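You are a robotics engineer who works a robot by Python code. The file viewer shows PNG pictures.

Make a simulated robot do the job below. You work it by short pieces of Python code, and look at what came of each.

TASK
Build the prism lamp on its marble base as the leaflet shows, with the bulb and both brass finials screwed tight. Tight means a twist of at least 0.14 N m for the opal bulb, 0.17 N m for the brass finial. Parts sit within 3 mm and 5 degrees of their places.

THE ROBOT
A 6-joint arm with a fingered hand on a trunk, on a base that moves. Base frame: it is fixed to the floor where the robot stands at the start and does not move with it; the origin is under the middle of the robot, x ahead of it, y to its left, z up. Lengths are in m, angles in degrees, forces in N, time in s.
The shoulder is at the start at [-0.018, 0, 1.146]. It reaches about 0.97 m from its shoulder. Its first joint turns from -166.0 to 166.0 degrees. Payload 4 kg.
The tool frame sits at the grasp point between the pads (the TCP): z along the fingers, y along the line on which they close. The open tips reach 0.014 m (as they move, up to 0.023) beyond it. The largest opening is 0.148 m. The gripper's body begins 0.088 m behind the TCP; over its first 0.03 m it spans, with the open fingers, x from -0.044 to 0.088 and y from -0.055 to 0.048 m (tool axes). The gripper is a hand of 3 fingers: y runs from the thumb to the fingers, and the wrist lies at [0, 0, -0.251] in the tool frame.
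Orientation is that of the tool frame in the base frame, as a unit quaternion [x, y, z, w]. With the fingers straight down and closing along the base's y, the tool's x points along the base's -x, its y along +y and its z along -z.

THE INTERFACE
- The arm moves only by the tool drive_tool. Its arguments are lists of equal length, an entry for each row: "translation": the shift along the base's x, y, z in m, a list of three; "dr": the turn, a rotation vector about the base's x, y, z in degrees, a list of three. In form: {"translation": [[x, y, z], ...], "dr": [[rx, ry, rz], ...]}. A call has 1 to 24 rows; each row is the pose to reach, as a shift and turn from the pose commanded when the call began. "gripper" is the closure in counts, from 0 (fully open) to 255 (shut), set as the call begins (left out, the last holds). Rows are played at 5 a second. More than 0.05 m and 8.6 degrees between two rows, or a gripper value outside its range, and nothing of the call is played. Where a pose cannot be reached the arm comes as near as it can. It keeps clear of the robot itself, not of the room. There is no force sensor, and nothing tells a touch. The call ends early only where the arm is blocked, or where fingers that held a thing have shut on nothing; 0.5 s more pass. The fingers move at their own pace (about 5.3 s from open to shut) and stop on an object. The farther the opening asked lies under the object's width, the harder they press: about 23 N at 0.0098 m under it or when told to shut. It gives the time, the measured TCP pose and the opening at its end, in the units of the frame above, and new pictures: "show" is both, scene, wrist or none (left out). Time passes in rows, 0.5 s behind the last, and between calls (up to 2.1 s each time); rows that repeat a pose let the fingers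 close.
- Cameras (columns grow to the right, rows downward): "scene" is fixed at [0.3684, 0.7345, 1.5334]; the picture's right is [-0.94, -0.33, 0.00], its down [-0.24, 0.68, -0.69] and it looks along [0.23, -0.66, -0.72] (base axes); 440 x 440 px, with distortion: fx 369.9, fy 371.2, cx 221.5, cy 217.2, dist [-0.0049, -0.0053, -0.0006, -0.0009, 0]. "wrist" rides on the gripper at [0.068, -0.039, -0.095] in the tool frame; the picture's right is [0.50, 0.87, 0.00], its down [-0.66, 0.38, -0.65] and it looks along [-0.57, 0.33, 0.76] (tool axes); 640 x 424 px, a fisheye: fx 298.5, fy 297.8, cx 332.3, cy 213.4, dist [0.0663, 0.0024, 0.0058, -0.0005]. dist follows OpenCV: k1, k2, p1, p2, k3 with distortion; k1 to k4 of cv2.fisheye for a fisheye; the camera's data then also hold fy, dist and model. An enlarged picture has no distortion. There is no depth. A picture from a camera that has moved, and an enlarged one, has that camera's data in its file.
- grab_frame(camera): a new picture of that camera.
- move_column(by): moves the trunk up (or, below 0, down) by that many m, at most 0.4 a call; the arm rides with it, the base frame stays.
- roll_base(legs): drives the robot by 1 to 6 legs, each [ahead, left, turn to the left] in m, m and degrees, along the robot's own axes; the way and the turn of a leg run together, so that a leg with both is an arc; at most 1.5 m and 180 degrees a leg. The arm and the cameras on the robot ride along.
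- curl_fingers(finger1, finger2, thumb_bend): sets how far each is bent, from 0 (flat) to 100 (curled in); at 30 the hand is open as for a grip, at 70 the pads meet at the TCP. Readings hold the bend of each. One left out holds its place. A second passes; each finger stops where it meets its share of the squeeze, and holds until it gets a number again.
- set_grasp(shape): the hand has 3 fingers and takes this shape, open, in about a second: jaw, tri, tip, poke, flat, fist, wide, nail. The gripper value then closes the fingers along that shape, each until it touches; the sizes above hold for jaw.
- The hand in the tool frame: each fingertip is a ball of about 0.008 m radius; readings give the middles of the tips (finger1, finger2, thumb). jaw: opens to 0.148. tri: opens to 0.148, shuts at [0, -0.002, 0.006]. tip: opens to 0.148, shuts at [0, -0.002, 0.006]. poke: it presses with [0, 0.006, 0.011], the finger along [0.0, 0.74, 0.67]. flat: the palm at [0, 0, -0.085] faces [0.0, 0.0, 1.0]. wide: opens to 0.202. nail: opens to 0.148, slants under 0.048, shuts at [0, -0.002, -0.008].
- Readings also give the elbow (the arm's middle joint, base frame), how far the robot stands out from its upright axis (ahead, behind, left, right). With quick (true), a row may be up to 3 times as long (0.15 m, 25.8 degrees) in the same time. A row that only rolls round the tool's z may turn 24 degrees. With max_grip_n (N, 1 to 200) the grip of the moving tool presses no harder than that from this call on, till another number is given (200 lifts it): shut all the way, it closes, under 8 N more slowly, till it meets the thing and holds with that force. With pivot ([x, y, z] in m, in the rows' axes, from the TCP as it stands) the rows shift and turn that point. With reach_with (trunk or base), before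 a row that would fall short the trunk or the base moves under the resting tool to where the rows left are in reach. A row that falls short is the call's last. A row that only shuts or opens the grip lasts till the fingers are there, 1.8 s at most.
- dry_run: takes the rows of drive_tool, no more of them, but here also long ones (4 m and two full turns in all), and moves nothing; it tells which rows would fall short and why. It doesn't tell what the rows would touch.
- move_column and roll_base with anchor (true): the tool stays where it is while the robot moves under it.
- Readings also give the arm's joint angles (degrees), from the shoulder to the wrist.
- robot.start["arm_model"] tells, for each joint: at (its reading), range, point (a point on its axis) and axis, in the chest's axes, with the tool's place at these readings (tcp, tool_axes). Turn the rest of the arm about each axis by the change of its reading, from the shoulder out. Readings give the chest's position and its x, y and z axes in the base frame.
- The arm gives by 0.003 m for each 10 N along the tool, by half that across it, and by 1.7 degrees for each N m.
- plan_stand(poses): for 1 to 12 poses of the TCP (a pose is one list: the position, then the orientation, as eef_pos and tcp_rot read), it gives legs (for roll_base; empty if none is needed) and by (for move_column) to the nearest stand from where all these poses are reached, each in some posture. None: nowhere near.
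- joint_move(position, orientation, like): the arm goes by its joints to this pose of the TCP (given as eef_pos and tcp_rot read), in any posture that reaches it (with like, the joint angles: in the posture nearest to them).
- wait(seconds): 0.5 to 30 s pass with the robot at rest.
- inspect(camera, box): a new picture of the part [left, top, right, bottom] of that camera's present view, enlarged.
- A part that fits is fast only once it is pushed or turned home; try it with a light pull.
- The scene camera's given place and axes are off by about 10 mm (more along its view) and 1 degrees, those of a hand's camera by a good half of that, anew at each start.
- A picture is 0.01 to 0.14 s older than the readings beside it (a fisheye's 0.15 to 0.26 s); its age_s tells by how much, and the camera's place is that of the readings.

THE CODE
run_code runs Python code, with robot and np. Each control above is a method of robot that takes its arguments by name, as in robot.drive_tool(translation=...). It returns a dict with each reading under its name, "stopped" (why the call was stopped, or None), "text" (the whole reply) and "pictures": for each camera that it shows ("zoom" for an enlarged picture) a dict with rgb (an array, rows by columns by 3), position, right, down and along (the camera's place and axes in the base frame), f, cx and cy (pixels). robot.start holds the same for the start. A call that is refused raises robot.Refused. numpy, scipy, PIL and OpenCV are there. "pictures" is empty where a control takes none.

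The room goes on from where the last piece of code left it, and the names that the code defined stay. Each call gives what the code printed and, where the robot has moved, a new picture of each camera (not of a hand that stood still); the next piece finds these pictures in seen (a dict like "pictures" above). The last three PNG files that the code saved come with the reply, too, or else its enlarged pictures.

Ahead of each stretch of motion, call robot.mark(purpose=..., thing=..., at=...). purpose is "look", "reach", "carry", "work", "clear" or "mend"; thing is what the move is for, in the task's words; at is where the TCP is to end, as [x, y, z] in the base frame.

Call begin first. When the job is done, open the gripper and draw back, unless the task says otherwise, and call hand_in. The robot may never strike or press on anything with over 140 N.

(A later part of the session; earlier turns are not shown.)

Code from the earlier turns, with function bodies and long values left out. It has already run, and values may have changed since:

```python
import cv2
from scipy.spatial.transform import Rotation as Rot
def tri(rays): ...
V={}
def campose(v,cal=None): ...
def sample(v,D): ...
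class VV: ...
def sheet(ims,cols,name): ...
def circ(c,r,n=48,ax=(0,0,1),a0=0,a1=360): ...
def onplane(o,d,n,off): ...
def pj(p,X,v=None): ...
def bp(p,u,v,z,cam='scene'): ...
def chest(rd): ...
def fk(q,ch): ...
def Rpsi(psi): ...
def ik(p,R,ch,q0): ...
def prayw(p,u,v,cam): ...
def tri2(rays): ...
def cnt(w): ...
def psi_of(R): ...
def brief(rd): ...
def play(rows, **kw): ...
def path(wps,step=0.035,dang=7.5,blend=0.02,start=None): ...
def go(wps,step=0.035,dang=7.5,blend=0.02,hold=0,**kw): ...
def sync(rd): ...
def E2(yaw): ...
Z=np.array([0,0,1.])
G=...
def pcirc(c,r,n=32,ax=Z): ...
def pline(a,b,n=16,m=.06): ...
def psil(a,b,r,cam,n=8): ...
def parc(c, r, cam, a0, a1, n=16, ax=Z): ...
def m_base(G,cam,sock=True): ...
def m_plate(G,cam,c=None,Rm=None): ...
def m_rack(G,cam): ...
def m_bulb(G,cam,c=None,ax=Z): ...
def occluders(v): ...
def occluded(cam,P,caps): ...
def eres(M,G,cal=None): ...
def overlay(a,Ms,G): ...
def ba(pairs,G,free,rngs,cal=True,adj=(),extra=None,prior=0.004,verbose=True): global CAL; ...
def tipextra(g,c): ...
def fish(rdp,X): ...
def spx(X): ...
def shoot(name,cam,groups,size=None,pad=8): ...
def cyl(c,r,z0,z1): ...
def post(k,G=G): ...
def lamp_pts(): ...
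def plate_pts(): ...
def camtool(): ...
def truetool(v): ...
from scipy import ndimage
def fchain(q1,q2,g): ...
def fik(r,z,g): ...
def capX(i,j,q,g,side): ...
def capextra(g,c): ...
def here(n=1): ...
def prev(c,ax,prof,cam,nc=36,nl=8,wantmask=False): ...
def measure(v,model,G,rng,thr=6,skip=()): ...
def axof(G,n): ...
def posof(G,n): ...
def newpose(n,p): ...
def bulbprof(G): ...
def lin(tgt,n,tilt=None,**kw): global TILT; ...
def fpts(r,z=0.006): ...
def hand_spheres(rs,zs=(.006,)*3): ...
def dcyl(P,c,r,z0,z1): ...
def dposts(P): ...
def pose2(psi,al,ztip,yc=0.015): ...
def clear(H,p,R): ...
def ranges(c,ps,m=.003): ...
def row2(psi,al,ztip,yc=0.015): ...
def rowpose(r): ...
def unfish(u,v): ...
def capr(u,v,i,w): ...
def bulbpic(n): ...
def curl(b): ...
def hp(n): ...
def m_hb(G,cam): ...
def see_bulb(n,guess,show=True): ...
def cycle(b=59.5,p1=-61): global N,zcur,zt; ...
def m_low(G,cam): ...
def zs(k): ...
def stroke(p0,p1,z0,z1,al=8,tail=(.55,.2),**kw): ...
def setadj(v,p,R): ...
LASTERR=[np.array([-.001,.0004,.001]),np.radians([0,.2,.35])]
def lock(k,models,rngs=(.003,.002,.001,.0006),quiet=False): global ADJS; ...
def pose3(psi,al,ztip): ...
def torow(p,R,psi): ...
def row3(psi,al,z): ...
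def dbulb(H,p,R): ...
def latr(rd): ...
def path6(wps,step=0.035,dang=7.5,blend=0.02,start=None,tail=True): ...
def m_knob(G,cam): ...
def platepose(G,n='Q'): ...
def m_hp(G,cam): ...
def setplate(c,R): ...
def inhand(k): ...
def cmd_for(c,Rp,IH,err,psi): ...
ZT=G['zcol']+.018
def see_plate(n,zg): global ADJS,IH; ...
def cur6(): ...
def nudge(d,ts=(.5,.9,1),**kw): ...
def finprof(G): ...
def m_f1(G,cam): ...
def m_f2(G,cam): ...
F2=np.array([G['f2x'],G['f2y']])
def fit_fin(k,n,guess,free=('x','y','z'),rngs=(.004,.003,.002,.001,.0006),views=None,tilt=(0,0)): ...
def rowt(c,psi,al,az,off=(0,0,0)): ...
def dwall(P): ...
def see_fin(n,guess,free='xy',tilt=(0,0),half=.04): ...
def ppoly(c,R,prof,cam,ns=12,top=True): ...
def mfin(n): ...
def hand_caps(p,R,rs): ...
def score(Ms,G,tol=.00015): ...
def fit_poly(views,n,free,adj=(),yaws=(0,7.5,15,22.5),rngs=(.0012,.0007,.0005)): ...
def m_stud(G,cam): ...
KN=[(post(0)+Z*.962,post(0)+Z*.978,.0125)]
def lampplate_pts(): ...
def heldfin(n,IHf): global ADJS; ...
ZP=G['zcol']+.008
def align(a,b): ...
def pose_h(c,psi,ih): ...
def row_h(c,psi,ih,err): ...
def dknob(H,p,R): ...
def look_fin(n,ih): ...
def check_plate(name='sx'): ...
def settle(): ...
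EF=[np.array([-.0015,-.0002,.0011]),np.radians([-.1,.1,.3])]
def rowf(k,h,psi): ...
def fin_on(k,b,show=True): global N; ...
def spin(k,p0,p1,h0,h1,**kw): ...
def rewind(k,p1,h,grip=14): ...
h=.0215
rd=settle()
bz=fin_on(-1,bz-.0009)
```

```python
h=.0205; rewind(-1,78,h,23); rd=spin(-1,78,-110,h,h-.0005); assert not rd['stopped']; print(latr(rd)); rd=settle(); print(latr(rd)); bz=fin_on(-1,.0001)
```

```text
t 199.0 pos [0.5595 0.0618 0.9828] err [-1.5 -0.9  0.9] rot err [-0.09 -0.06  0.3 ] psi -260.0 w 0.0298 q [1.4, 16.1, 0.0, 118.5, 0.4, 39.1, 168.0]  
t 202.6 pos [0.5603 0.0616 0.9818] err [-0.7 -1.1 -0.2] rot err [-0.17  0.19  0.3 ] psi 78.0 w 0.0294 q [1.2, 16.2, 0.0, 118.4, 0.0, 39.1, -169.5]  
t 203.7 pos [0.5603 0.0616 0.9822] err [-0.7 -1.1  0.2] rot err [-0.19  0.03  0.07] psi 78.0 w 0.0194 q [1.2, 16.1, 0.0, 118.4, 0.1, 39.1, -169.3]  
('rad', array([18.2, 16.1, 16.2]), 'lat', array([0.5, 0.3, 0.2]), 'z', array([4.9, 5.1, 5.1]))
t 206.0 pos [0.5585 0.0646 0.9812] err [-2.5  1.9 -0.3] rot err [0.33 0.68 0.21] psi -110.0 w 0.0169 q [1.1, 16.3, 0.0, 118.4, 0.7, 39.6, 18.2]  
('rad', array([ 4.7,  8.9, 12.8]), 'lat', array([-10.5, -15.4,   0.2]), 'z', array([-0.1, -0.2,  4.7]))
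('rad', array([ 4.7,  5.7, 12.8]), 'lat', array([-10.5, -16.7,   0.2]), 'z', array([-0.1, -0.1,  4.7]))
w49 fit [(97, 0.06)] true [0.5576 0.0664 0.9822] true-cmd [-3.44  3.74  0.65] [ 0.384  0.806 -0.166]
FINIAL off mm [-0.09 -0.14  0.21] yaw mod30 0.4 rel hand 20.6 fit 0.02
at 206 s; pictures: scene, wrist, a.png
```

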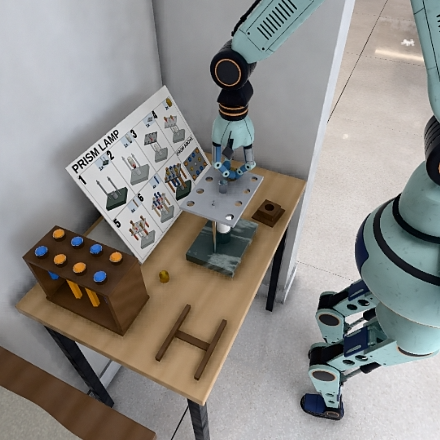

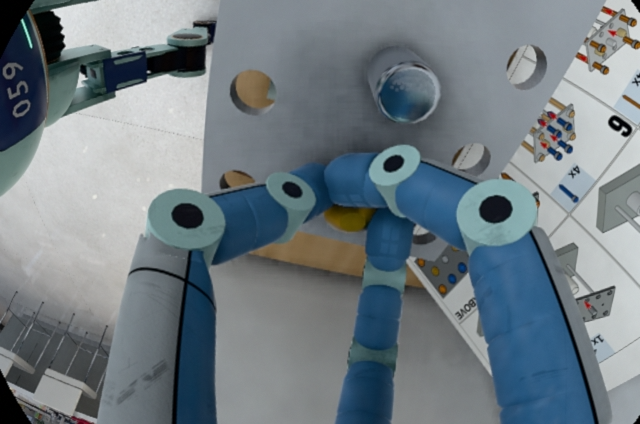

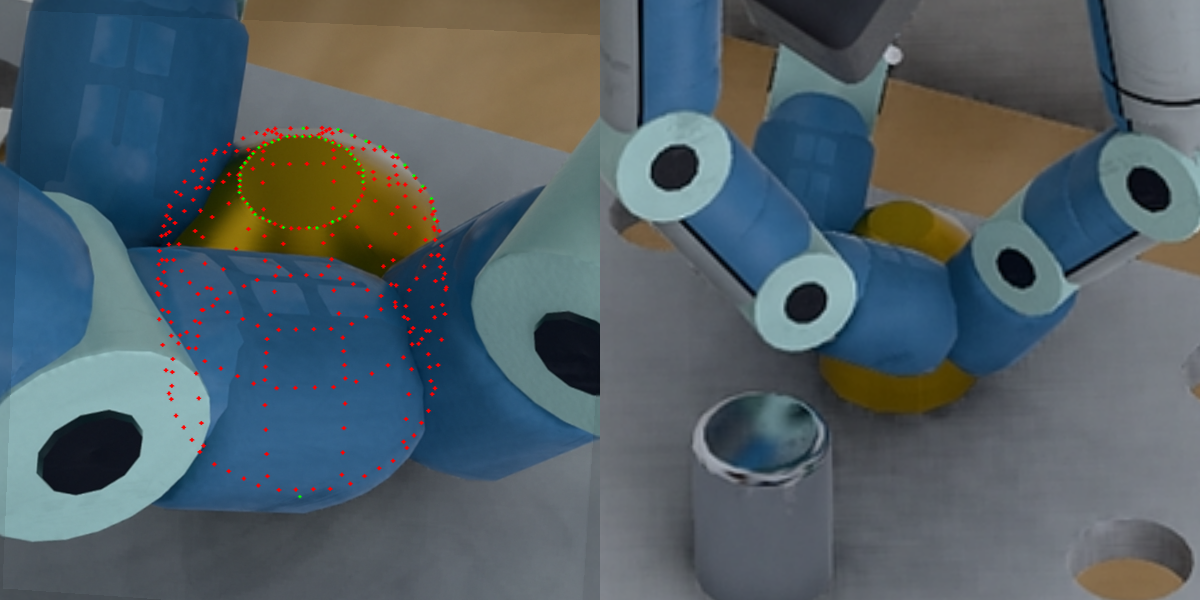

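```python
g=check_plate()
rd=play([list(cur6())],gripper=cnt(.032)); print(latr(rd))
g=check_plate(); bz=fin_on(-1,.0002)
```

```text
plate moved mm -0.07 -0.26 deg yaw,tx,ty [ 0.16  0.01 -0.15] 176
t 207.8 pos [0.5605 0.0627 0.9812] err [-0.5  0.  -0.3] rot err [0.02 0.32 0.3 ] psi -110.0 w 0.0318 q [1.4, 16.2, 0.0, 118.3, 0.5, 39.3, 18.0]  
('rad', array([24.1, 27.5, 24.6]), 'lat', array([ 0. ,  0.8, -0.7]), 'z', array([5.7, 7.5, 5.9]))
plate moved mm -0.37 -0.89 deg yaw,tx,ty [ 0.69 -0.03 -0.16] 171
w50 fit [(105, 0.1)] true [0.5594 0.0639 0.9826] true-cmd [-1.62  1.24  1.08] [ 0.292  0.462 -0.4  ]
FINIAL off mm [-0.08 -0.15  0.26] yaw mod30 28.8 rel hand 19.2 fit 0.01
at 208 s; pictures: scene, wrist, a.png
```

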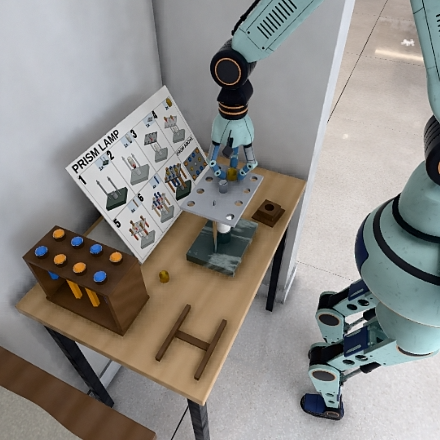

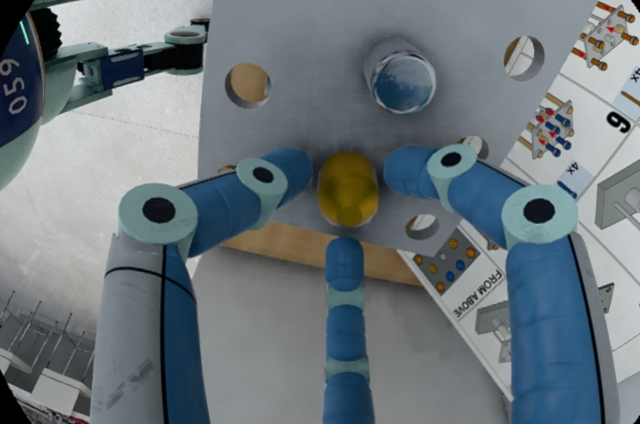

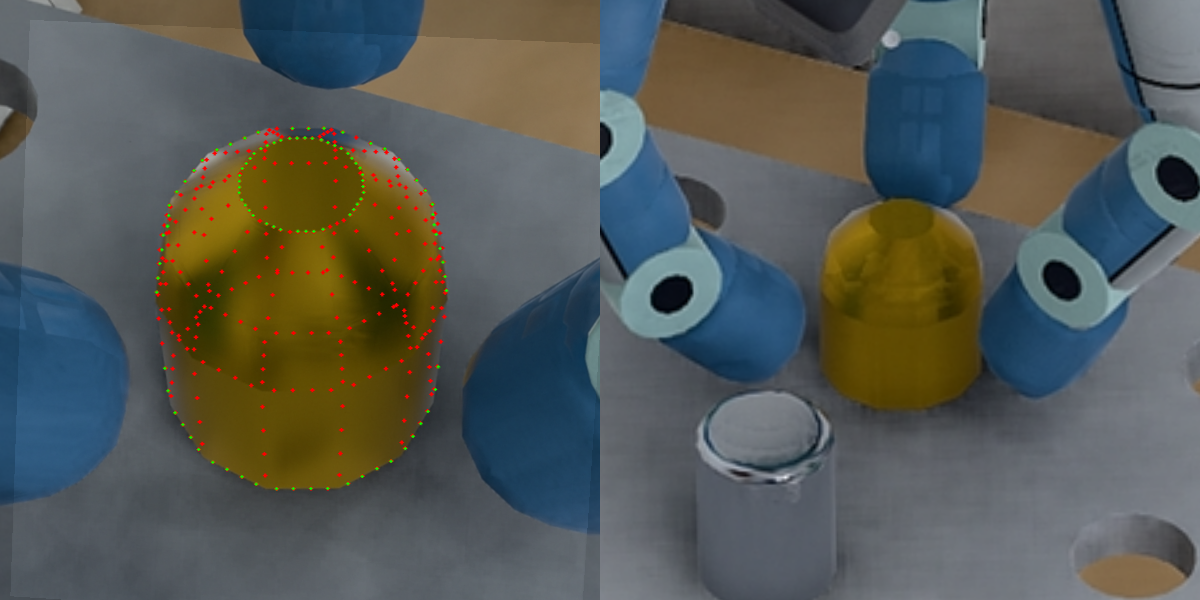

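```python
def check_base():
    shoot('sx','scene',[lamp_pts()]); V['sx']['occ']=[(post(0)+Z*.89,post(0)+Z*.84,.021)]
    def m_slab(G,cam):
        e1,e2=E2(G['byaw']); c=post(0,G)+Z*G['zslab']; a,b=G['sa'],G['sb']
        return dict(a=pline(c+a*e1+b*e2-Z*.029,c+a*e1-b*e2-Z*.029),b=pline(c+a*e1+b*e2-Z*.029,c-a*e1+b*e2-Z*.029),c=pline(c+a*e1-b*e2,c-b*e2))
    out=[]
    for k in ('s0','sx'):
        g=dict(G); ba([(k,m_slab)],g,['bx','by','byaw','sb'],[.004,.002,.001,.0007],cal=False,verbose=False); out.append(np.array([g['bx']*1000,g['by']*1000,np.degrees(g['byaw'])]))
    print('base moved (mm,mm,deg)',(out[1]-out[0]).round(2))
G['zslab']=.7885; check_base()
G.update(Qx=G['bx']-.0002,Qy=G['by'],Qyaw=G['byaw']+.0005)
H=hand_spheres([.025]*3); print([(p,round(dknob(H,post(-1)+Z*(ZP+.019),Rpsi(p))*1000,1)) for p in range(-90,-170,-10)])
EF[0]=np.array([-.0014,0,.0011])
rd=play([rowf(-1,.017,-108),rowf(-1,.0128,-106)]); rd=play([list(cur6())],gripper=255,max_grip_n=23); print(latr(rd)); bz=fin_on(-1,.0002,False)
rd=play([rowf(-1,.0128,p) for p in (-110,-115,-120,-125,-128)]); print(latr(rd)); rd=settle(); print(latr(rd)); bz=fin_on(-1,.0002)
```

```text
base moved (mm,mm,deg) [-0.1   2.69  0.76]
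[(-90, 0.9), (-100, 7.8), (-110, 14.7), (-120, 21.1), (-130, 23.1), (-140, 17.6), (-150, 10.6), (-160, 3.7)]
t 208.6 pos [0.56   0.0632 0.9763] err [-1.2  0.8  1.9] rot err [0.08 0.24 0.06] psi -106.0 w 0.0314 q [1.4, 17.0, 0.0, 118.6, 0.5, 38.3, 14.3]  
t 210.6 pos [0.5621 0.063  0.9735] err [ 0.9  0.6 -0.9] rot err [0.08 0.24 0.06] psi -106.0 w 0.0191 q [1.3, 17.1, 0.0, 118.6, 0.4, 38.2, 14.4]  
('rad', array([15.9, 18.4, 17.8]), 'lat', array([0.1, 0.5, 0.2]), 'z', array([6.1, 6.3, 4.6]))
w51 fit [(107, 0.07)] true [0.5602 0.0629 0.9751] true-cmd [-1.01  0.56  0.7 ] [0.228 0.575 0.025]
FINIAL off mm [ 0.42 -1.07  0.09] yaw mod30 29.7 rel hand 15.7 fit 0.02
t 212.1 pos [0.5623 0.0635 0.9732] err [ 1.1  1.1 -1.2] rot err [0.   0.15 0.21] psi -128.0 w 0.0193 q [1.2, 17.1, 0.0, 118.7, 0.2, 37.9, 36.4]  
('rad', array([14.6, 18. , 16.2]), 'lat', array([-3.3, -3.6, -0.1]), 'z', array([5.2, 5.7, 5.3]))
('rad', array([13.4, 17.1, 16.2]), 'lat', array([-3.7, -2.2, -0.1]), 'z', array([4.8, 5.3, 5.3]))
w52 fit [(80, 0.07)] true [0.5607 0.0636 0.9747] true-cmd [-0.51  1.22  0.26] [0.202 0.2   0.358]
FINIAL off mm [ 0.31 -1.09  0.01] yaw mod30 29.4 rel hand 7.1 fit 0.02
at 213 s; pictures: scene, wrist, a.png
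```

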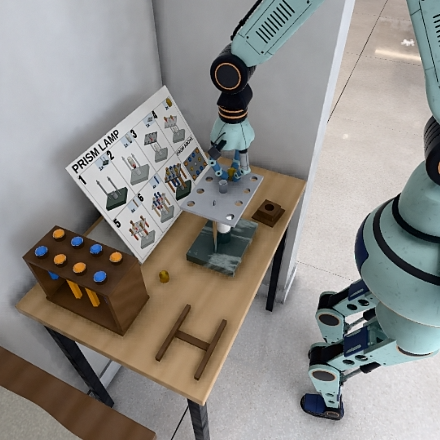

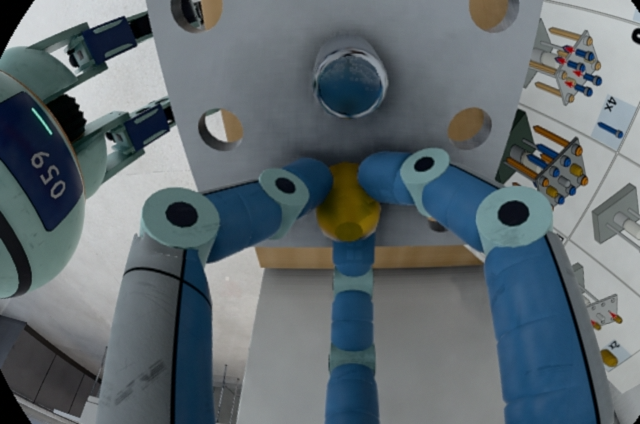

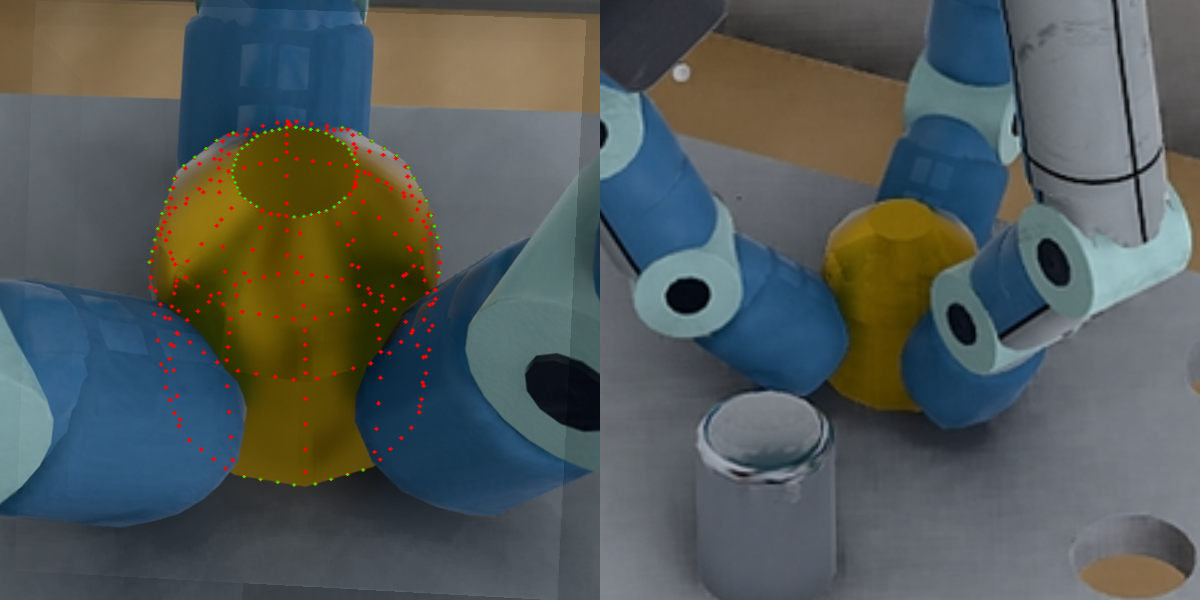

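```python
rd=play([list(cur6())],gripper=cnt(.034)); print(latr(rd)); bz=fin_on(-1,.0002,False)
shoot('sx','scene',[lamp_pts(),cyl(post(0),.11,.76,.79)])
a=VV(V['s0'],post(0)+Z*.78,.12,800); b=VV(V['sx'],post(0)+Z*.78,.12,800)
sheet([a.img,b.img,np.stack([a.img[...,1],b.img[...,1],b.img[...,1]],2)],3,'a.png')
def slabshift(k):
    e1,e2=E2(B0[2]); u,w=np.meshgrid(np.arange(-.06,.06,.0004),np.arange(-.03,.084,.0004)); X=np.r_[B0[:2],G['zslab']]+u[...,None]*e2+w[...,None]*e1; o=[]
    for kk in ('s0',k):
        p,R=campose(V[kk]); im=sample(V[kk],(X-p)@R)[0][...,1]; o.append(ndimage.gaussian_filter(im,1).astype(np.float32))
    Wm=np.eye(2,3,dtype=np.float32); mask=((w>.055)|(np.abs(u)>.045)).astype(np.uint8)
    cc,Wm=cv2.findTransformECC(o[0],o[1],Wm,cv2.MOTION_EUCLIDEAN,(3,200,1e-6),mask,1)
    c=np.array([150,75.]); d=(Wm[:,:2]@c+Wm[:,2]-c)*.4; print('slab shift mm',(d[0]*e2+d[1]*e1).round(2),'deg',round(float(-np.degrees(np.arctan2(Wm[1,0],Wm[0,0]))),2),round(cc,3))
B0=np.array([G['bx'],G['by'],G['byaw']]); slabshift('sx')
```

```text
t 214.0 pos [0.5616 0.0627 0.9738] err [ 0.4  0.3 -0.6] rot err [0.05 0.05 0.21] psi -128.0 w 0.0341 q [1.3, 17.0, 0.0, 118.7, 0.3, 38.0, 36.3]  
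('rad', array([24.9, 24.1, 25.1]), 'lat', array([-1.2, -0.6, -0.4]), 'z', array([5.3, 5.9, 5.9]))
w53 fit [(89, 0.07)] true [0.5604 0.0634 0.9756] true-cmd [-0.82  1.08  1.23] [0.267 0.144 0.22 ]
FINIAL off mm [ 0.34 -0.94  0.26] yaw mod30 29.5 rel hand 7.2 fit 0.02
slab shift mm [-0.29 -0.87  0.  ] deg 0.78 0.986
at 214 s; pictures: scene, wrist
```

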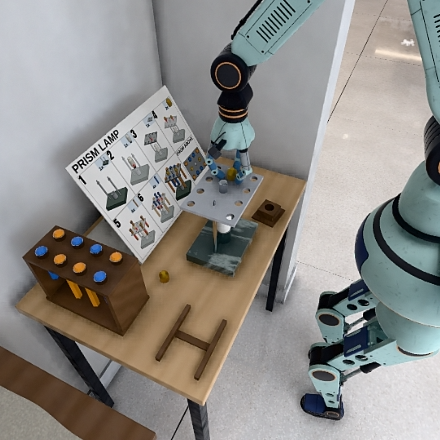

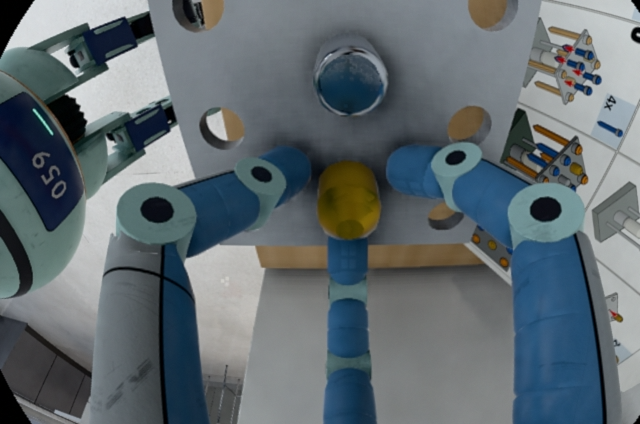

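```python
G.update(bx=B0[0]-.0003,by=B0[1]-.00088,byaw=B0[2]+np.radians(.74))
g=dict(G); shoot('sx','scene',[lampplate_pts()]); V['sx']['occ']=KN; ba([('sx',m_hp)],g,['Qx','Qy','Qyaw'],[.002,.001,.0006],cal=False,verbose=False); G.update(Qx=g['Qx'],Qy=g['Qy']-.0002,Qyaw=g['Qyaw']); print(posof(G,'Q')-post(0),np.degrees(G['Qyaw']-G['byaw']))
EF[0]=np.array([-.0008,.0008,.0011])
def lag():
    e=LASTERR; return round(float(np.degrees(e[1][2]-e[0][1]/.43+e[1][0]*1.0)),3),round(float(np.degrees(e[1][2]-e[0][1]/.43)),3)
rd=play([rowf(-1,.0125,p) for p in (-121,-114,-110)]); rd=play([list(cur6())],gripper=255,max_grip_n=23); print(latr(rd)); bz=fin_on(-1,.0002,False); print('lag',lag())
rd=play([rowf(-1,.0125,p) for p in (-114,-119,-124,-128,-131,-133)]); rd=settle(); print(latr(rd)); bz=fin_on(-1,.0002,False); print('lag',lag())
rd=play([rowf(-1,.0125,p) for p in (-135,-137,-139,-141)]); rd=settle(); print(latr(rd)); bz=fin_on(-1,.0002); print('lag',lag())
```

```text
[-0.0001  0.0007  0.9567] -0.7117101613739528
t 214.9 pos [0.5595 0.0605 0.9754] err [-1.5 -0.1  1.3] rot err [-0.03  0.01  0.21] psi -110.0 w 0.0341 q [1.6, 17.0, 0.0, 118.8, 0.4, 38.0, 17.9]  
t 216.4 pos [0.5596 0.0592 0.9742] err [-1.4 -1.4  0.1] rot err [-0.1   0.1   0.05] psi -110.0 w 0.0195 q [1.6, 17.0, 0.0, 118.8, 0.4, 37.9, 18.0]  
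('rad', array([18. , 15.5, 15.2]), 'lat', array([-0. ,  0.6,  0.2]), 'z', array([6.1, 6.5, 5.3]))
w54 fit [(102, 0.07)] true [0.5593 0.0608 0.9749] true-cmd [-1.68  0.23  0.81] [0.171 0.415 0.158]
FINIAL off mm [-0.11 -0.23  0.08] yaw mod30 28.8 rel hand 18.7 fit 0.02
lag (0.299, 0.127)
t 218.2 pos [0.5601 0.0598 0.9748] err [-0.9 -0.8  0.7] rot err [0.   0.15 0.65] psi -133.0 w 0.0195 q [1.6, 16.9, 0.0, 119.0, 0.4, 37.8, 40.5]  
('rad', array([16.2, 15.5, 15.2]), 'lat', array([-3.2, -2.6,  0.2]), 'z', array([4.3, 5.3, 5.3]))
w55 fit [(86, 0.09)] true [0.5596 0.0619 0.9748] true-cmd [-1.33  1.26  0.68] [0.277 0.107 0.557]
FINIAL off mm [-0.22 -0.15  0.14] yaw mod30 29.6 rel hand 12.0 fit 0.02
lag (0.667, 0.39)
t 220.0 pos [0.5614 0.0613 0.9747] err [0.4 0.7 0.6] rot err [-0.02 -0.12  0.77] psi -141.0 w 0.0194 q [1.5, 17.0, 0.0, 118.8, 0.3, 37.7, 48.5]  
('rad', array([16.8, 16.7, 15.2]), 'lat', array([-1.9, -0.1,  0.2]), 'z', array([4.4, 6.6, 5.3]))
w56 fit [(98, 0.08)] true [0.5605 0.0625 0.9747] true-cmd [-0.46  1.91  0.62] [ 0.186 -0.104  1.03 ]
FINIAL off mm [-0.26 -0.23  0.04] yaw mod30 22.1 rel hand 12.0 fit 0.02
lag (0.961, 0.775)
at 221 s; pictures: scene, wrist, a.png
```

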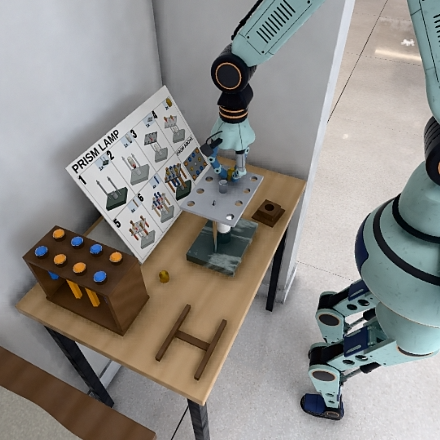

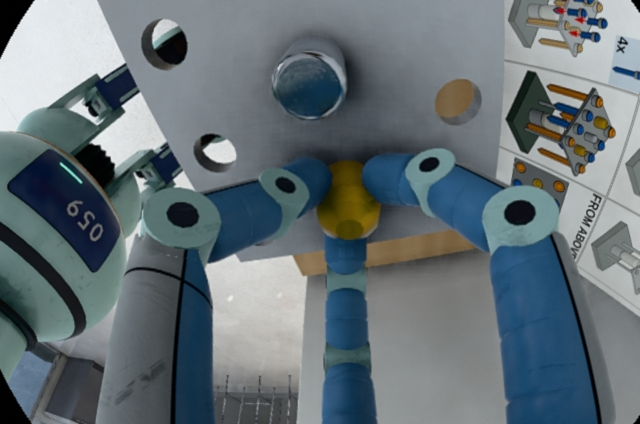

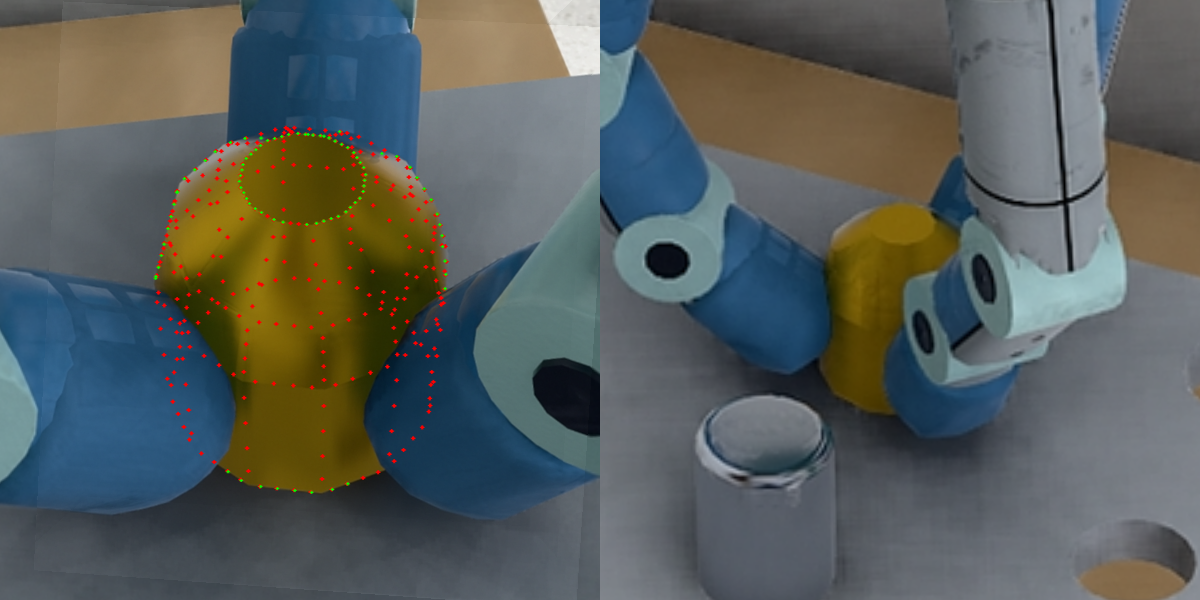

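```python
robot.mark(purpose='clear',thing='brass finial',at=list(post(-1)[:2])+[1.01])
rd=play([list(cur6())],gripper=cnt(.035)); print(latr(rd)); bz=fin_on(-1,.0002,False); print('lag',lag())
g=check_plate()
# rack geometry from stored views
G.update(kx=.797,ka=.109)
e1,e2=E2(G['kyaw']); c=np.array([G['kx'],G['ky'],G['kz']]); cs=[c+i*G['ka']*e1+j*G['kb']*e2 for i,j in ((-1,-1),(-1,1),(1,1),(1,-1))]
RV=[VV(V[k],x,.03,400).dots(x) for k in ('s0','w1','w2') for x in cs]; sheet(RV,4,'a.png')
```

```text
t 221.8 pos [0.561  0.0588 0.9751] err [ 0.  -1.8  1. ] rot err [ 0.01 -0.22  0.15] psi -141.0 w 0.0353 q [1.7, 16.9, 0.0, 118.8, 0.4, 37.7, 48.8]  
('rad', array([25.4, 24.8, 25.5]), 'lat', array([0.2, 0.9, 0.7]), 'z', array([5.1, 6.5, 5.9]))
w57 fit [(82, 0.08)] true [0.561  0.0603 0.9757] true-cmd [ 0.   -0.28  1.55] [ 0.248 -0.193  0.295]
FINIAL off mm [-0.27 -0.18  0.15] yaw mod30 21.8 rel hand 12.5 fit 0.02
lag (0.581, 0.333)
plate moved mm 0.05 -0.02 deg yaw,tx,ty [ 0.02 -0.01 -0.17] 172
at 222 s; pictures: scene, wrist, a.png
```

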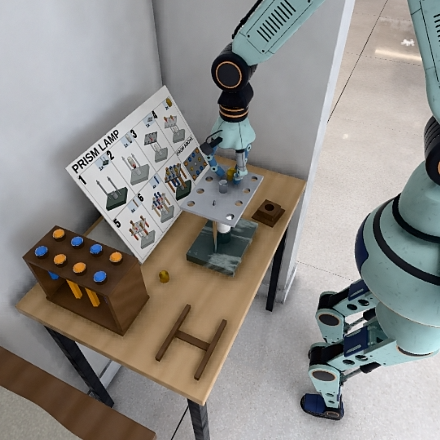

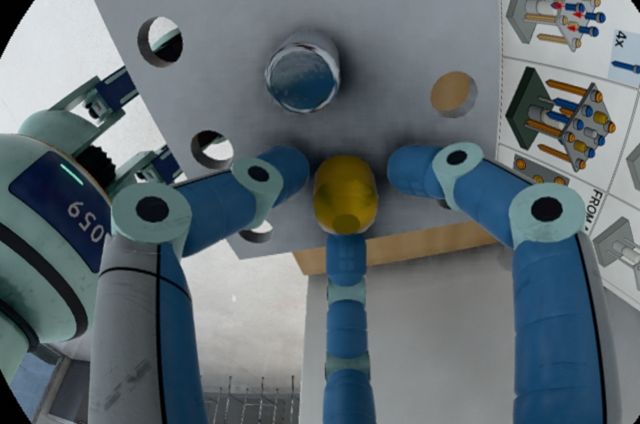

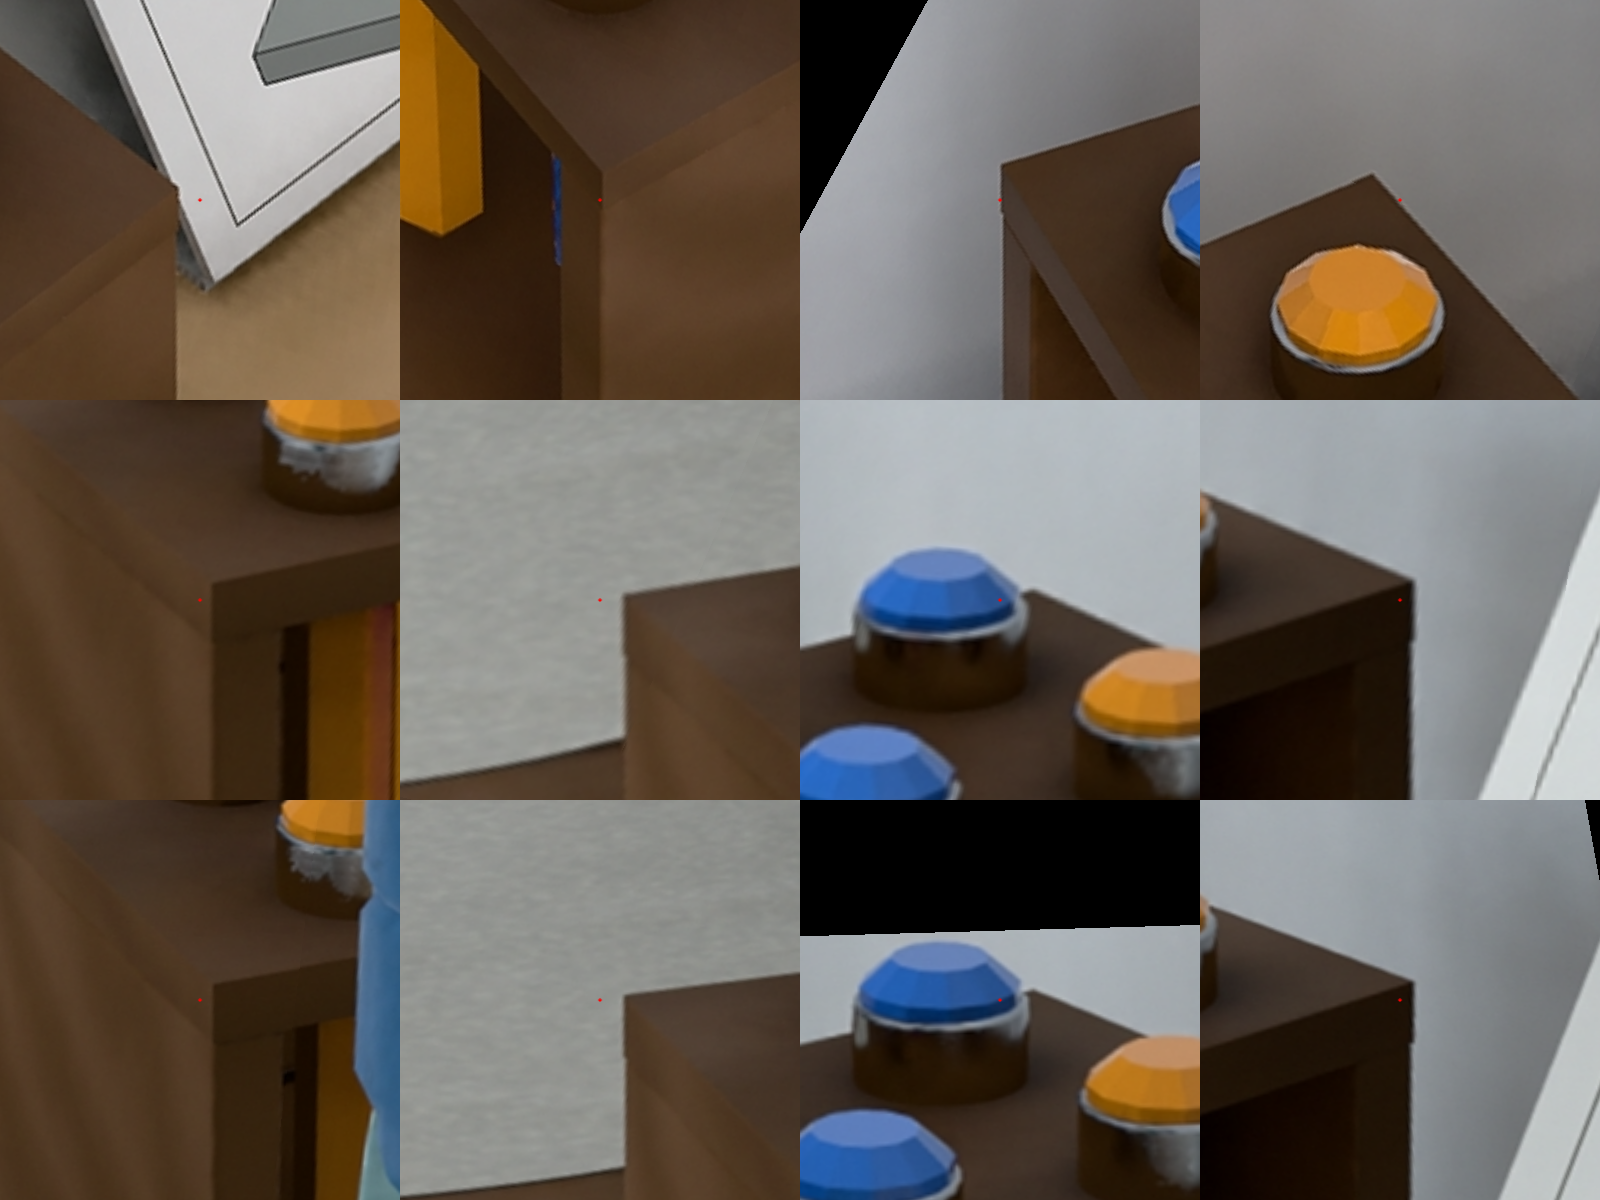

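```python
px=[(178,187),(203,173),(202,165),(173,174),(213,183),(224,194),(234,189),(214,180),(213,184),(224,196),(232,190),(213,182)]
KC=[]
for i in range(4):
    X,e=tri([RV[i+4*j].ray(*px[i+4*j]) for j in range(3)]); KC.append(X); print(X,e)
KC=np.array(KC); c=KC.mean(0); d=KC[2]+KC[3]-KC[0]-KC[1]
G.update(kx=c[0],ky=c[1],kz=c[2],kyaw=np.arctan2(d[1],d[0]),ka=np.linalg.norm(d)/4,kb=np.linalg.norm(KC[1]+KC[2]-KC[0]-KC[3])/4); print({k:round(float(G[k]),4) for k in ['kx','ky','kz','kyaw','ka','kb']})
sc=robot.start['pictures']['scene']; P0,R0_=campose(V['w0'])
LF=[]
for a,b in [((215,166),(257,200)),((165,85),(195,345)),((66,167),(371,392)),((139,263),(404,276))]:
    X,e=tri([prayw(sc,*a,'scene'),(P0,R0_@unfish(*b))]); LF.append(X); print('leaflet',X,e)
LF=np.array(LF)
shoot('sx','scene',[cyl(F2,.02,.758,.79)]); newpose('X',np.r_[F2,G['ztab']]); M=fit_poly(['sx'],'X','xy'); print(posof(G,'X'),M[0]['good'].sum())
sheet([VV(V['s0'],c,.13,900),VV(V['w1'],c-[0,0,.04],.13,900)],2,'a.png')
```

```text
[0.6854 0.3228 0.9184] [0.1, 0.0, 0.1]
[0.698  0.4219 0.9183] [0.0, 0.1, 0.1]
[0.916  0.3943 0.9184] [0.5, 0.1, 0.4]
[0.9033 0.2951 0.9185] [0.6, 0.2, 0.4]
{'kx': 0.8007, 'ky': 0.3585, 'kz': 0.9184, 'kyaw': -0.1262, 'ka': 0.1098, 'kb': 0.05}
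leaflet [ 0.6851 -0.1815  0.777 ] [3.0, 3.0]
leaflet [ 0.8403 -0.1987  1.024 ] [1.3, 1.3]
leaflet [0.894  0.2132 1.0218] [2.4, 2.4]
leaflet [0.7508 0.237  0.7598] [4.5, 4.5]
[0.6736 0.2585 0.7585] 92
at 222 s; pictures: a.png
```

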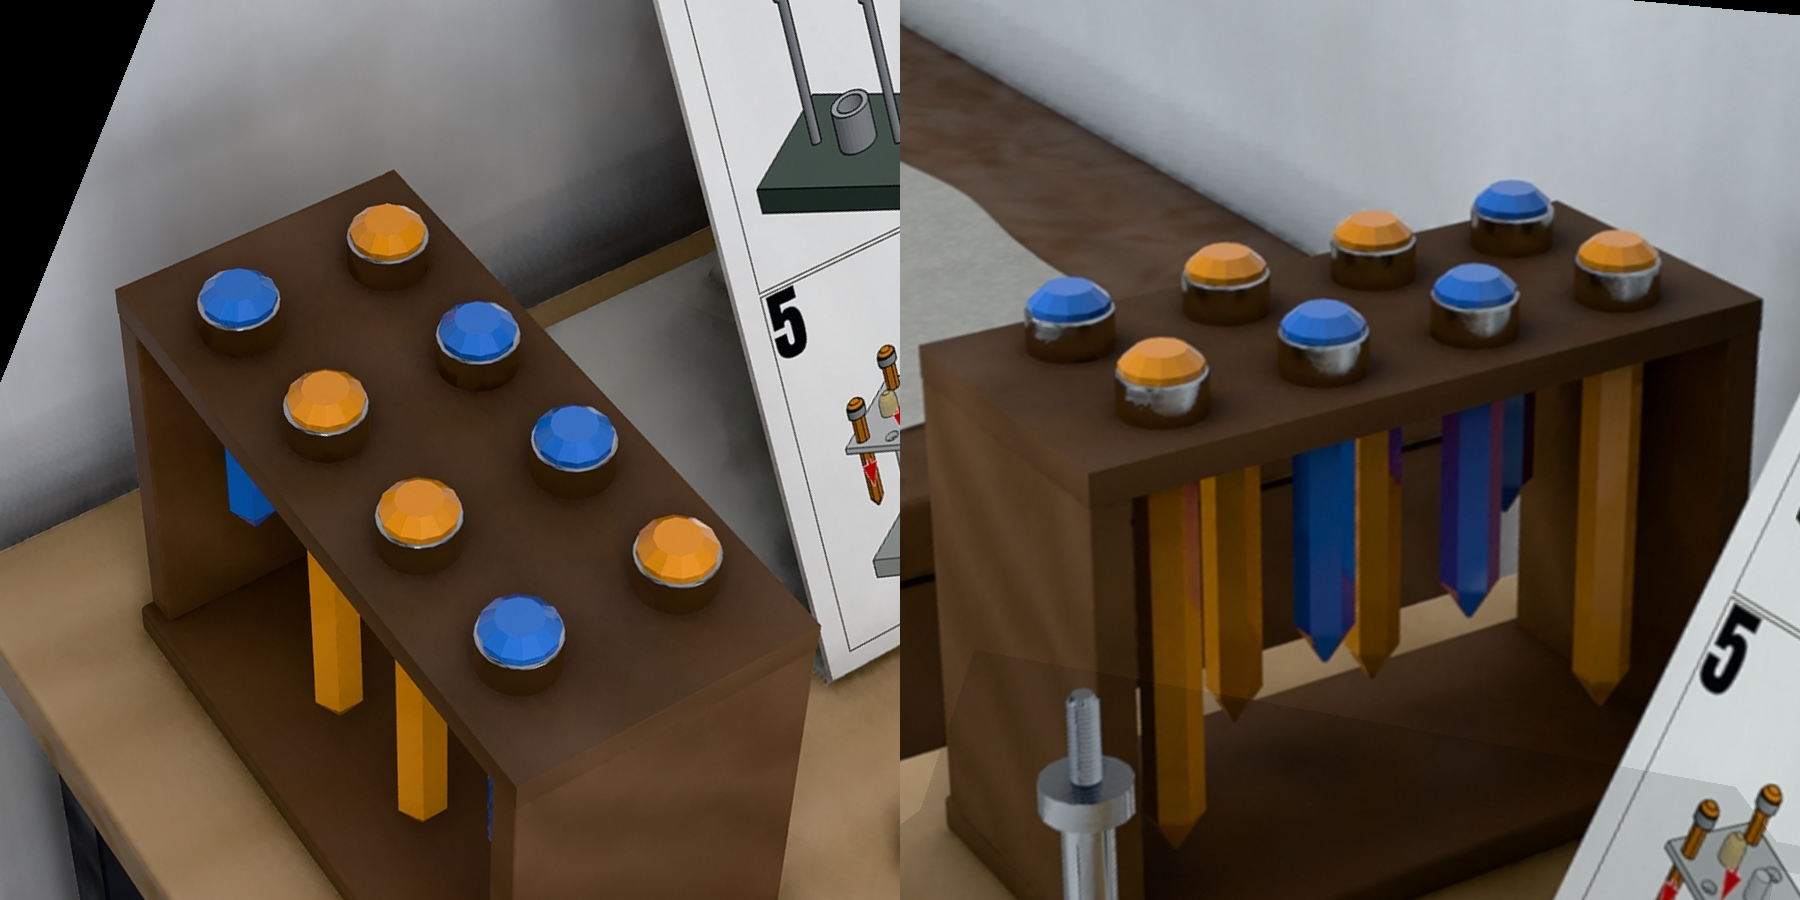

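```python
def dbox(P,c,R,h):
    q=np.abs((P-c)@R)-h; return np.linalg.norm(np.maximum(q,0),axis=1)+np.minimum(q.max(1),0)
RZ=lambda y:Rot.from_euler('z',y).as_matrix()
lu=(LF[2]+LF[3]-LF[0]-LF[1]); lu/=np.linalg.norm(lu); lv=(LF[1]+LF[2]-LF[0]-LF[3]); lv-=lu*(lv@lu); lv/=np.linalg.norm(lv); RL=np.array([lu,lv,np.cross(lu,lv)]).T
def world(P):
    return dict(rack=np.minimum(dbox(P,[G['kx'],G['ky'],.8385],RZ(G['kyaw']),[.11,.05,.08]),dbox(P,[G['kx'],G['ky'],.763],RZ(G['kyaw']),[.114,.055,.005])),
      heads=dbox(P,[G['kx'],G['ky'],.928],RZ(G['kyaw']),[.091,.039,.011]),
      plate=dbox(P,posof(G,'Q')-Z*.004,RZ(G['Qyaw']),[.088,.066,.004]),
      tops=np.min([dcyl(P,post(k),.0125,ZP,ZP+.027) for k in (0,-1)]+[dcyl(P,post(1),.003,ZP,ZT)],0),
      posts=dposts(P),slab=dbox(P,post(0)+Z*.7735,RZ(G['byaw']),[.09,.066,.015]),leaf=dbox(P,LF.mean(0),RL,[.215,.16,.003]))
def fullhand(r,box=True):
    P,rad=hand_spheres([r]*3); P,rad=list(P[:126]),list(rad[:126])
    for z in np.linspace(-.085,-.136,6):
        if box:
            for x in np.linspace(-.044,.044,12):
                for y in np.linspace(-.048,.048,13):
                    if z==-.085 or abs(x)>.043 or abs(y)>.047: P.append([x,y,z]); rad.append(0)
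        else:
            for p in circ([0,0,z],.05,36): P.append(p); rad.append(0)
    for z in np.linspace(-.14,-.2,7): P.append([0,0,z]); rad.append(.04)
    P.append([0,0,-.251]); rad.append(.058)
    for r_,z,rr in [(.05,-.105,.012),(.065,-.105,.012),(.08,-.105,.021),(.088,-.125,.012)]: P.append([r_*.866,-r_*.5,z]); rad.append(rr)
    return np.array(P),np.array(rad)
def clr(H,p,R):
    d={k:float((v-H[1]).min())*1000 for k,v in world(H[0]@R.T+p).items()}; k=min(d,key=d.get); return k,round(d[k],1)
HB,HV=fullhand(.0255),fullhand(.0255,False)
for ps_ in range(-150,60,10):
    o=[]
    for H in (HB,HV):
        c=[clr(H,np.r_[F2,z],Rpsi(ps_)) for z in np.arange(.779,1.0,.01)]; o+=[c[0],min(c,key=lambda x:x[1])]
    print(ps_,o)
q,e=ik(np.r_[F2,.779],Rpsi(-7),chest(rd),[ -20,50,0,90,0,35,-60]); pts=fk(q,chest(rd))[2]; print(q); 
F=np.array([pts[5]+(pts[4]-pts[5])*t for t in np.linspace(0,1,20)]); print({k:round(float(v.min()),3) for k,v in world(F).items()})
```

```text
-150 [('rack', -29.6), ('rack', -29.6), ('rack', -29.6), ('rack', -29.6)]
-140 [('rack', -33.8), ('rack', -33.8), ('rack', -33.8), ('rack', -33.8)]
-130 [('rack', -21.3), ('rack', -21.3), ('rack', -21.3), ('rack', -21.3)]
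-120 [('rack', -7.3), ('rack', -7.3), ('rack', -7.3), ('rack', -7.3)]
-110 [('rack', 6.3), ('rack', 6.3), ('rack', 6.3), ('rack', 6.3)]
-100 [('rack', 10.5), ('rack', 10.5), ('rack', 10.5), ('rack', 10.5)]
-90 [('rack', 6.2), ('rack', 6.2), ('rack', 6.2), ('rack', 6.2)]
-80 [('rack', 3.4), ('rack', 3.4), ('rack', 3.4), ('rack', 3.4)]
-70 [('rack', 2.2), ('rack', 2.2), ('rack', 2.2), ('rack', 2.2)]
-60 [('rack', 1.1), ('rack', 1.1), ('rack', 6.1), ('rack', 6.1)]
-50 [('rack', 3.3), ('rack', 3.3), ('rack', 14.0), ('rack', 14.0)]
-40 [('rack', 9.5), ('rack', 9.5), ('rack', 15.3), ('rack', 15.3)]
-30 [('rack', 13.6), ('plate', 12.3), ('rack', 15.3), ('plate', 12.3)]
-20 [('rack', 16.4), ('plate', 12.1), ('rack', 15.3), ('plate', 12.1)]
-10 [('rack', 17.4), ('plate', 13.6), ('rack', 15.3), ('plate', 13.6)]
0 [('rack', 12.0), ('plate', 1.8), ('rack', 15.3), ('plate', 1.8)]
10 [('rack', 6.3), ('plate', -8.6), ('rack', 15.3), ('plate', -8.6)]
20 [('rack', 2.4), ('plate', -17.1), ('rack', 10.5), ('plate', -17.1)]
30 [('rack', 0.3), ('plate', -23.6), ('rack', 6.2), ('plate', -23.6)]
40 [('rack', 3.4), ('plate', -16.3), ('rack', 3.4), ('plate', -16.3)]
50 [('rack', 2.2), ('plate', -2.4), ('rack', 2.2), ('plate', -2.4)]
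[-18.8545  54.9082   0.      85.2228  -3.612   33.9964 -61.2484]
{'rack': 0.129, 'heads': 0.121, 'plate': 0.104, 'tops': 0.151, 'posts': 0.151, 'slab': 0.252, 'leaf': 0.199}
at 222 s; pictures: none, as the robot has not moved
```

```python
def rowsclr(rows,H,sub=3):
    R_=np.array([cur6()]+[list(r)+[0,0][:6-len(r)] for r in rows]); return [min((clr(H,*rowpose(a+(b-a)*t)) for t in np.arange(1,sub+1)/sub),key=lambda x:x[1]) for a,b in zip(R_[:-1],R_[1:])]
rows=path6([list(post(-1)[:2])+[1.015,-128],[0.64,0.20,1.02,-62],[F2[0]-.001,F2[1]+.012,0.965,-24],[F2[0]+.001,F2[1]+.003,0.87,-20],[F2[0]+.002,F2[1]-.001,0.802,-20]],step=.04,dang=8.3,blend=.02)
print(len(rows),rowsclr(rows,HB)); assert min(c[1] for c in rowsclr(rows,HB)[2:])>9
robot.mark(purpose='reach',thing='brass finial',at=[F2[0],F2[1],0.778])
rd=play(rows,gripper=cnt(.035)); rd=settle()
M=see_fin(58,np.r_[F2,G['ztab']],'xyz'); M=fit_poly(['w58'],'N','xyz'); p,R=truetool(V['w58']); print('rel',posof(G,'N')-p); N=59
sheet([overlay(VV(V['w58'],np.r_[F2,.77],.03,600),M,G)],1,'a.png')
```

```text
21 [('tops', 3.2), ('tops', 4.0), ('tops', 13.3), ('tops', 17.1), ('tops', 17.7), ('tops', 18.4), ('tops', 21.0), ('tops', 30.4), ('tops', 41.4), ('plate', 47.8), ('plate', 41.6), ('plate', 32.6), ('plate', 30.3), ('plate', 31.2), ('plate', 31.7), ('plate', 20.0), ('plate', 17.9), ('rack', 19.2), ('rack', 15.3), ('rack', 16.0), ('rack', 16.5)]
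t 226.2 pos [0.6748 0.2568 0.8018] err [-0.7 -0.8 -0.2] rot err [-0.21  0.15 -0.04] psi -20.0 w 0.0353 q [-18.9, 52.4, 0.0, 85.8, -3.5, 36.3, -48.3]  
finial [0.6765 0.2574 0.7564] in tool [-0.0014  0.0012  0.0308] ('rad', array([25.4, 24.8, 25.5]), 'lat', array([0.2, 0.9, 0.7]), 'z', array([5.1, 6.5, 5.9]))
rel [ 0.0004  0.0002 -0.0437]
at 227 s; pictures: scene, wrist, a.png
```

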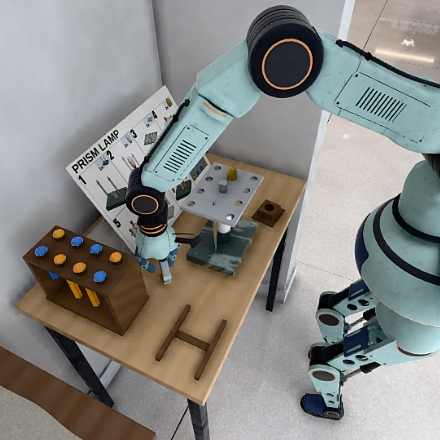

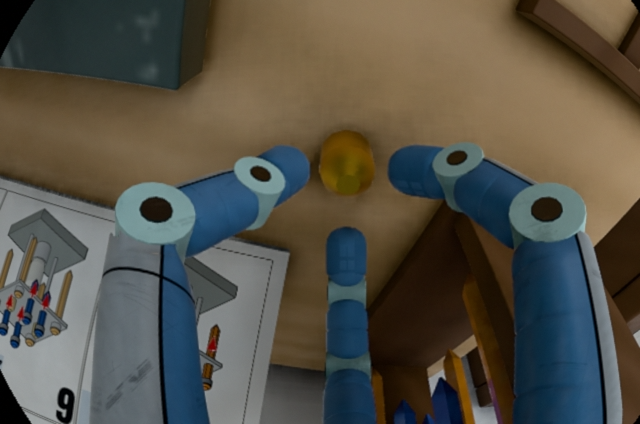

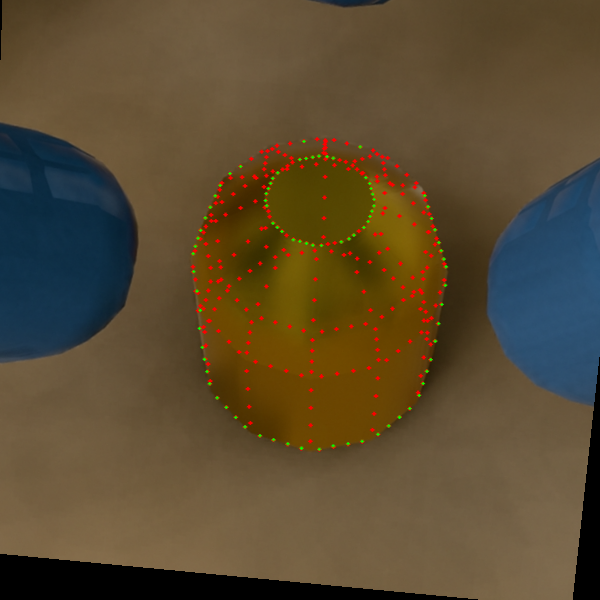

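```python
a=cur6(); dz=-(0.0437-0.006-0.0170)
rd=play([list(a+np.r_[.0004*t,.0002*t,dz*t,0,0,0]) for t in (.25,.65,.92,1)],gripper=cnt(.031))
rd=play([list(cur6())],gripper=255,max_grip_n=14); print(latr(rd)); assert rd['width']>.015
robot.mark(purpose='carry',thing='brass finial',at=list(post(1)[:2])+[0.984])
EF[0]=np.array([-.0012,0,.0011]); t=rowf(1,.033,88)
HC2=fullhand(.0175); HC2=(np.vstack([HC2[0],[[0,0,.012]]]),np.r_[HC2[1],.017])
rows=path6([[F2[0]+.002,F2[1]+.002,0.87,-20],[F2[0]-.001,F2[1]+.01,0.95,-14],[0.645,0.23,1.015,25],[t[0]+.004,t[1]+.004,1.015,80,t[4],t[5]],t],step=.035,dang=8.3,blend=.02)
c=rowsclr(rows,HC2); print(len(rows),c); assert min(x[1] for x in c[:-4])>9
rd=play(rows); rd=settle(); print(latr(rd))
KN=[(post(0)+Z*.962,post(0)+Z*.978,.0125),(post(-1)+Z*(ZP+.008),post(-1)+Z*(ZP+.02),.015)]
IHf=look_fin(N,(np.array([0,.0005,.023]),np.array([0,0,-1.]))); N+=1; print('off',(posof(G,'N')-post(1)-Z*ZT)*1000)
```

```text
t 228.0 pos [0.6747 0.2571 0.7835] err [-1.2 -0.7  2.2] rot err [-0.21  0.15 -0.04] psi -20.0 w 0.0299 q [-18.8, 54.7, 0.0, 84.8, -3.7, 34.8, -48.2]  
t 229.2 pos [0.6746 0.2571 0.7833] err [-1.3 -0.7  2. ] rot err [-0.21  0.15 -0.04] psi -20.0 w 0.0194 q [-18.8, 54.8, 0.0, 84.8, -3.7, 34.8, -48.2]  
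('rad', array([19.1, 17.8, 16.4]), 'lat', array([ 0.2, -0.7, -0.3]), 'z', array([6.3, 5.4, 6. ]))
20 [('rack', 15.9), ('rack', 15.1), ('rack', 15.2), ('plate', 24.5), ('plate', 23.2), ('plate', 29.3), ('plate', 34.4), ('plate', 34.6), ('plate', 38.6), ('plate', 41.1), ('plate', 39.4), ('plate', 34.0), ('plate', 30.5), ('plate', 29.3), ('plate', 29.3), ('tops', 24.2), ('tops', 18.9), ('tops', 7.8), ('tops', 0.6), ('tops', -1.1)]
t 233.6 pos [0.5715 0.1609 0.9962] err [-1.2  0.2  1.6] rot err [-0.02  0.02 -0.27] psi 88.0 w 0.0199 q [-11.8, 17.2, 0.0, 113.9, -1.7, 42.7, -165.0]  
('rad', array([17.2, 17.8, 16.4]), 'lat', array([ 0.2, -0.7, -0.3]), 'z', array([5.3, 5.4, 6. ]))
w59 fit [(118, 0.09)] true [0.5715 0.1604 0.9961] true-cmd [-1.24 -0.35  1.54] [-0.13  -0.143 -0.029]
finial [0.5703 0.1615 0.9732] axis tilt [ 0.54 -2.31] in hand (array([-0.0011,  0.0013,  0.0229]), array([ 0.0404, -0.015 , -0.9991])) sadj [ 0.11 -0.21  0.27] fit [0.02, 0.08]
off [-1.2215  0.7542  6.53  ]
at 234 s; pictures: scene, wrist, a.png
```

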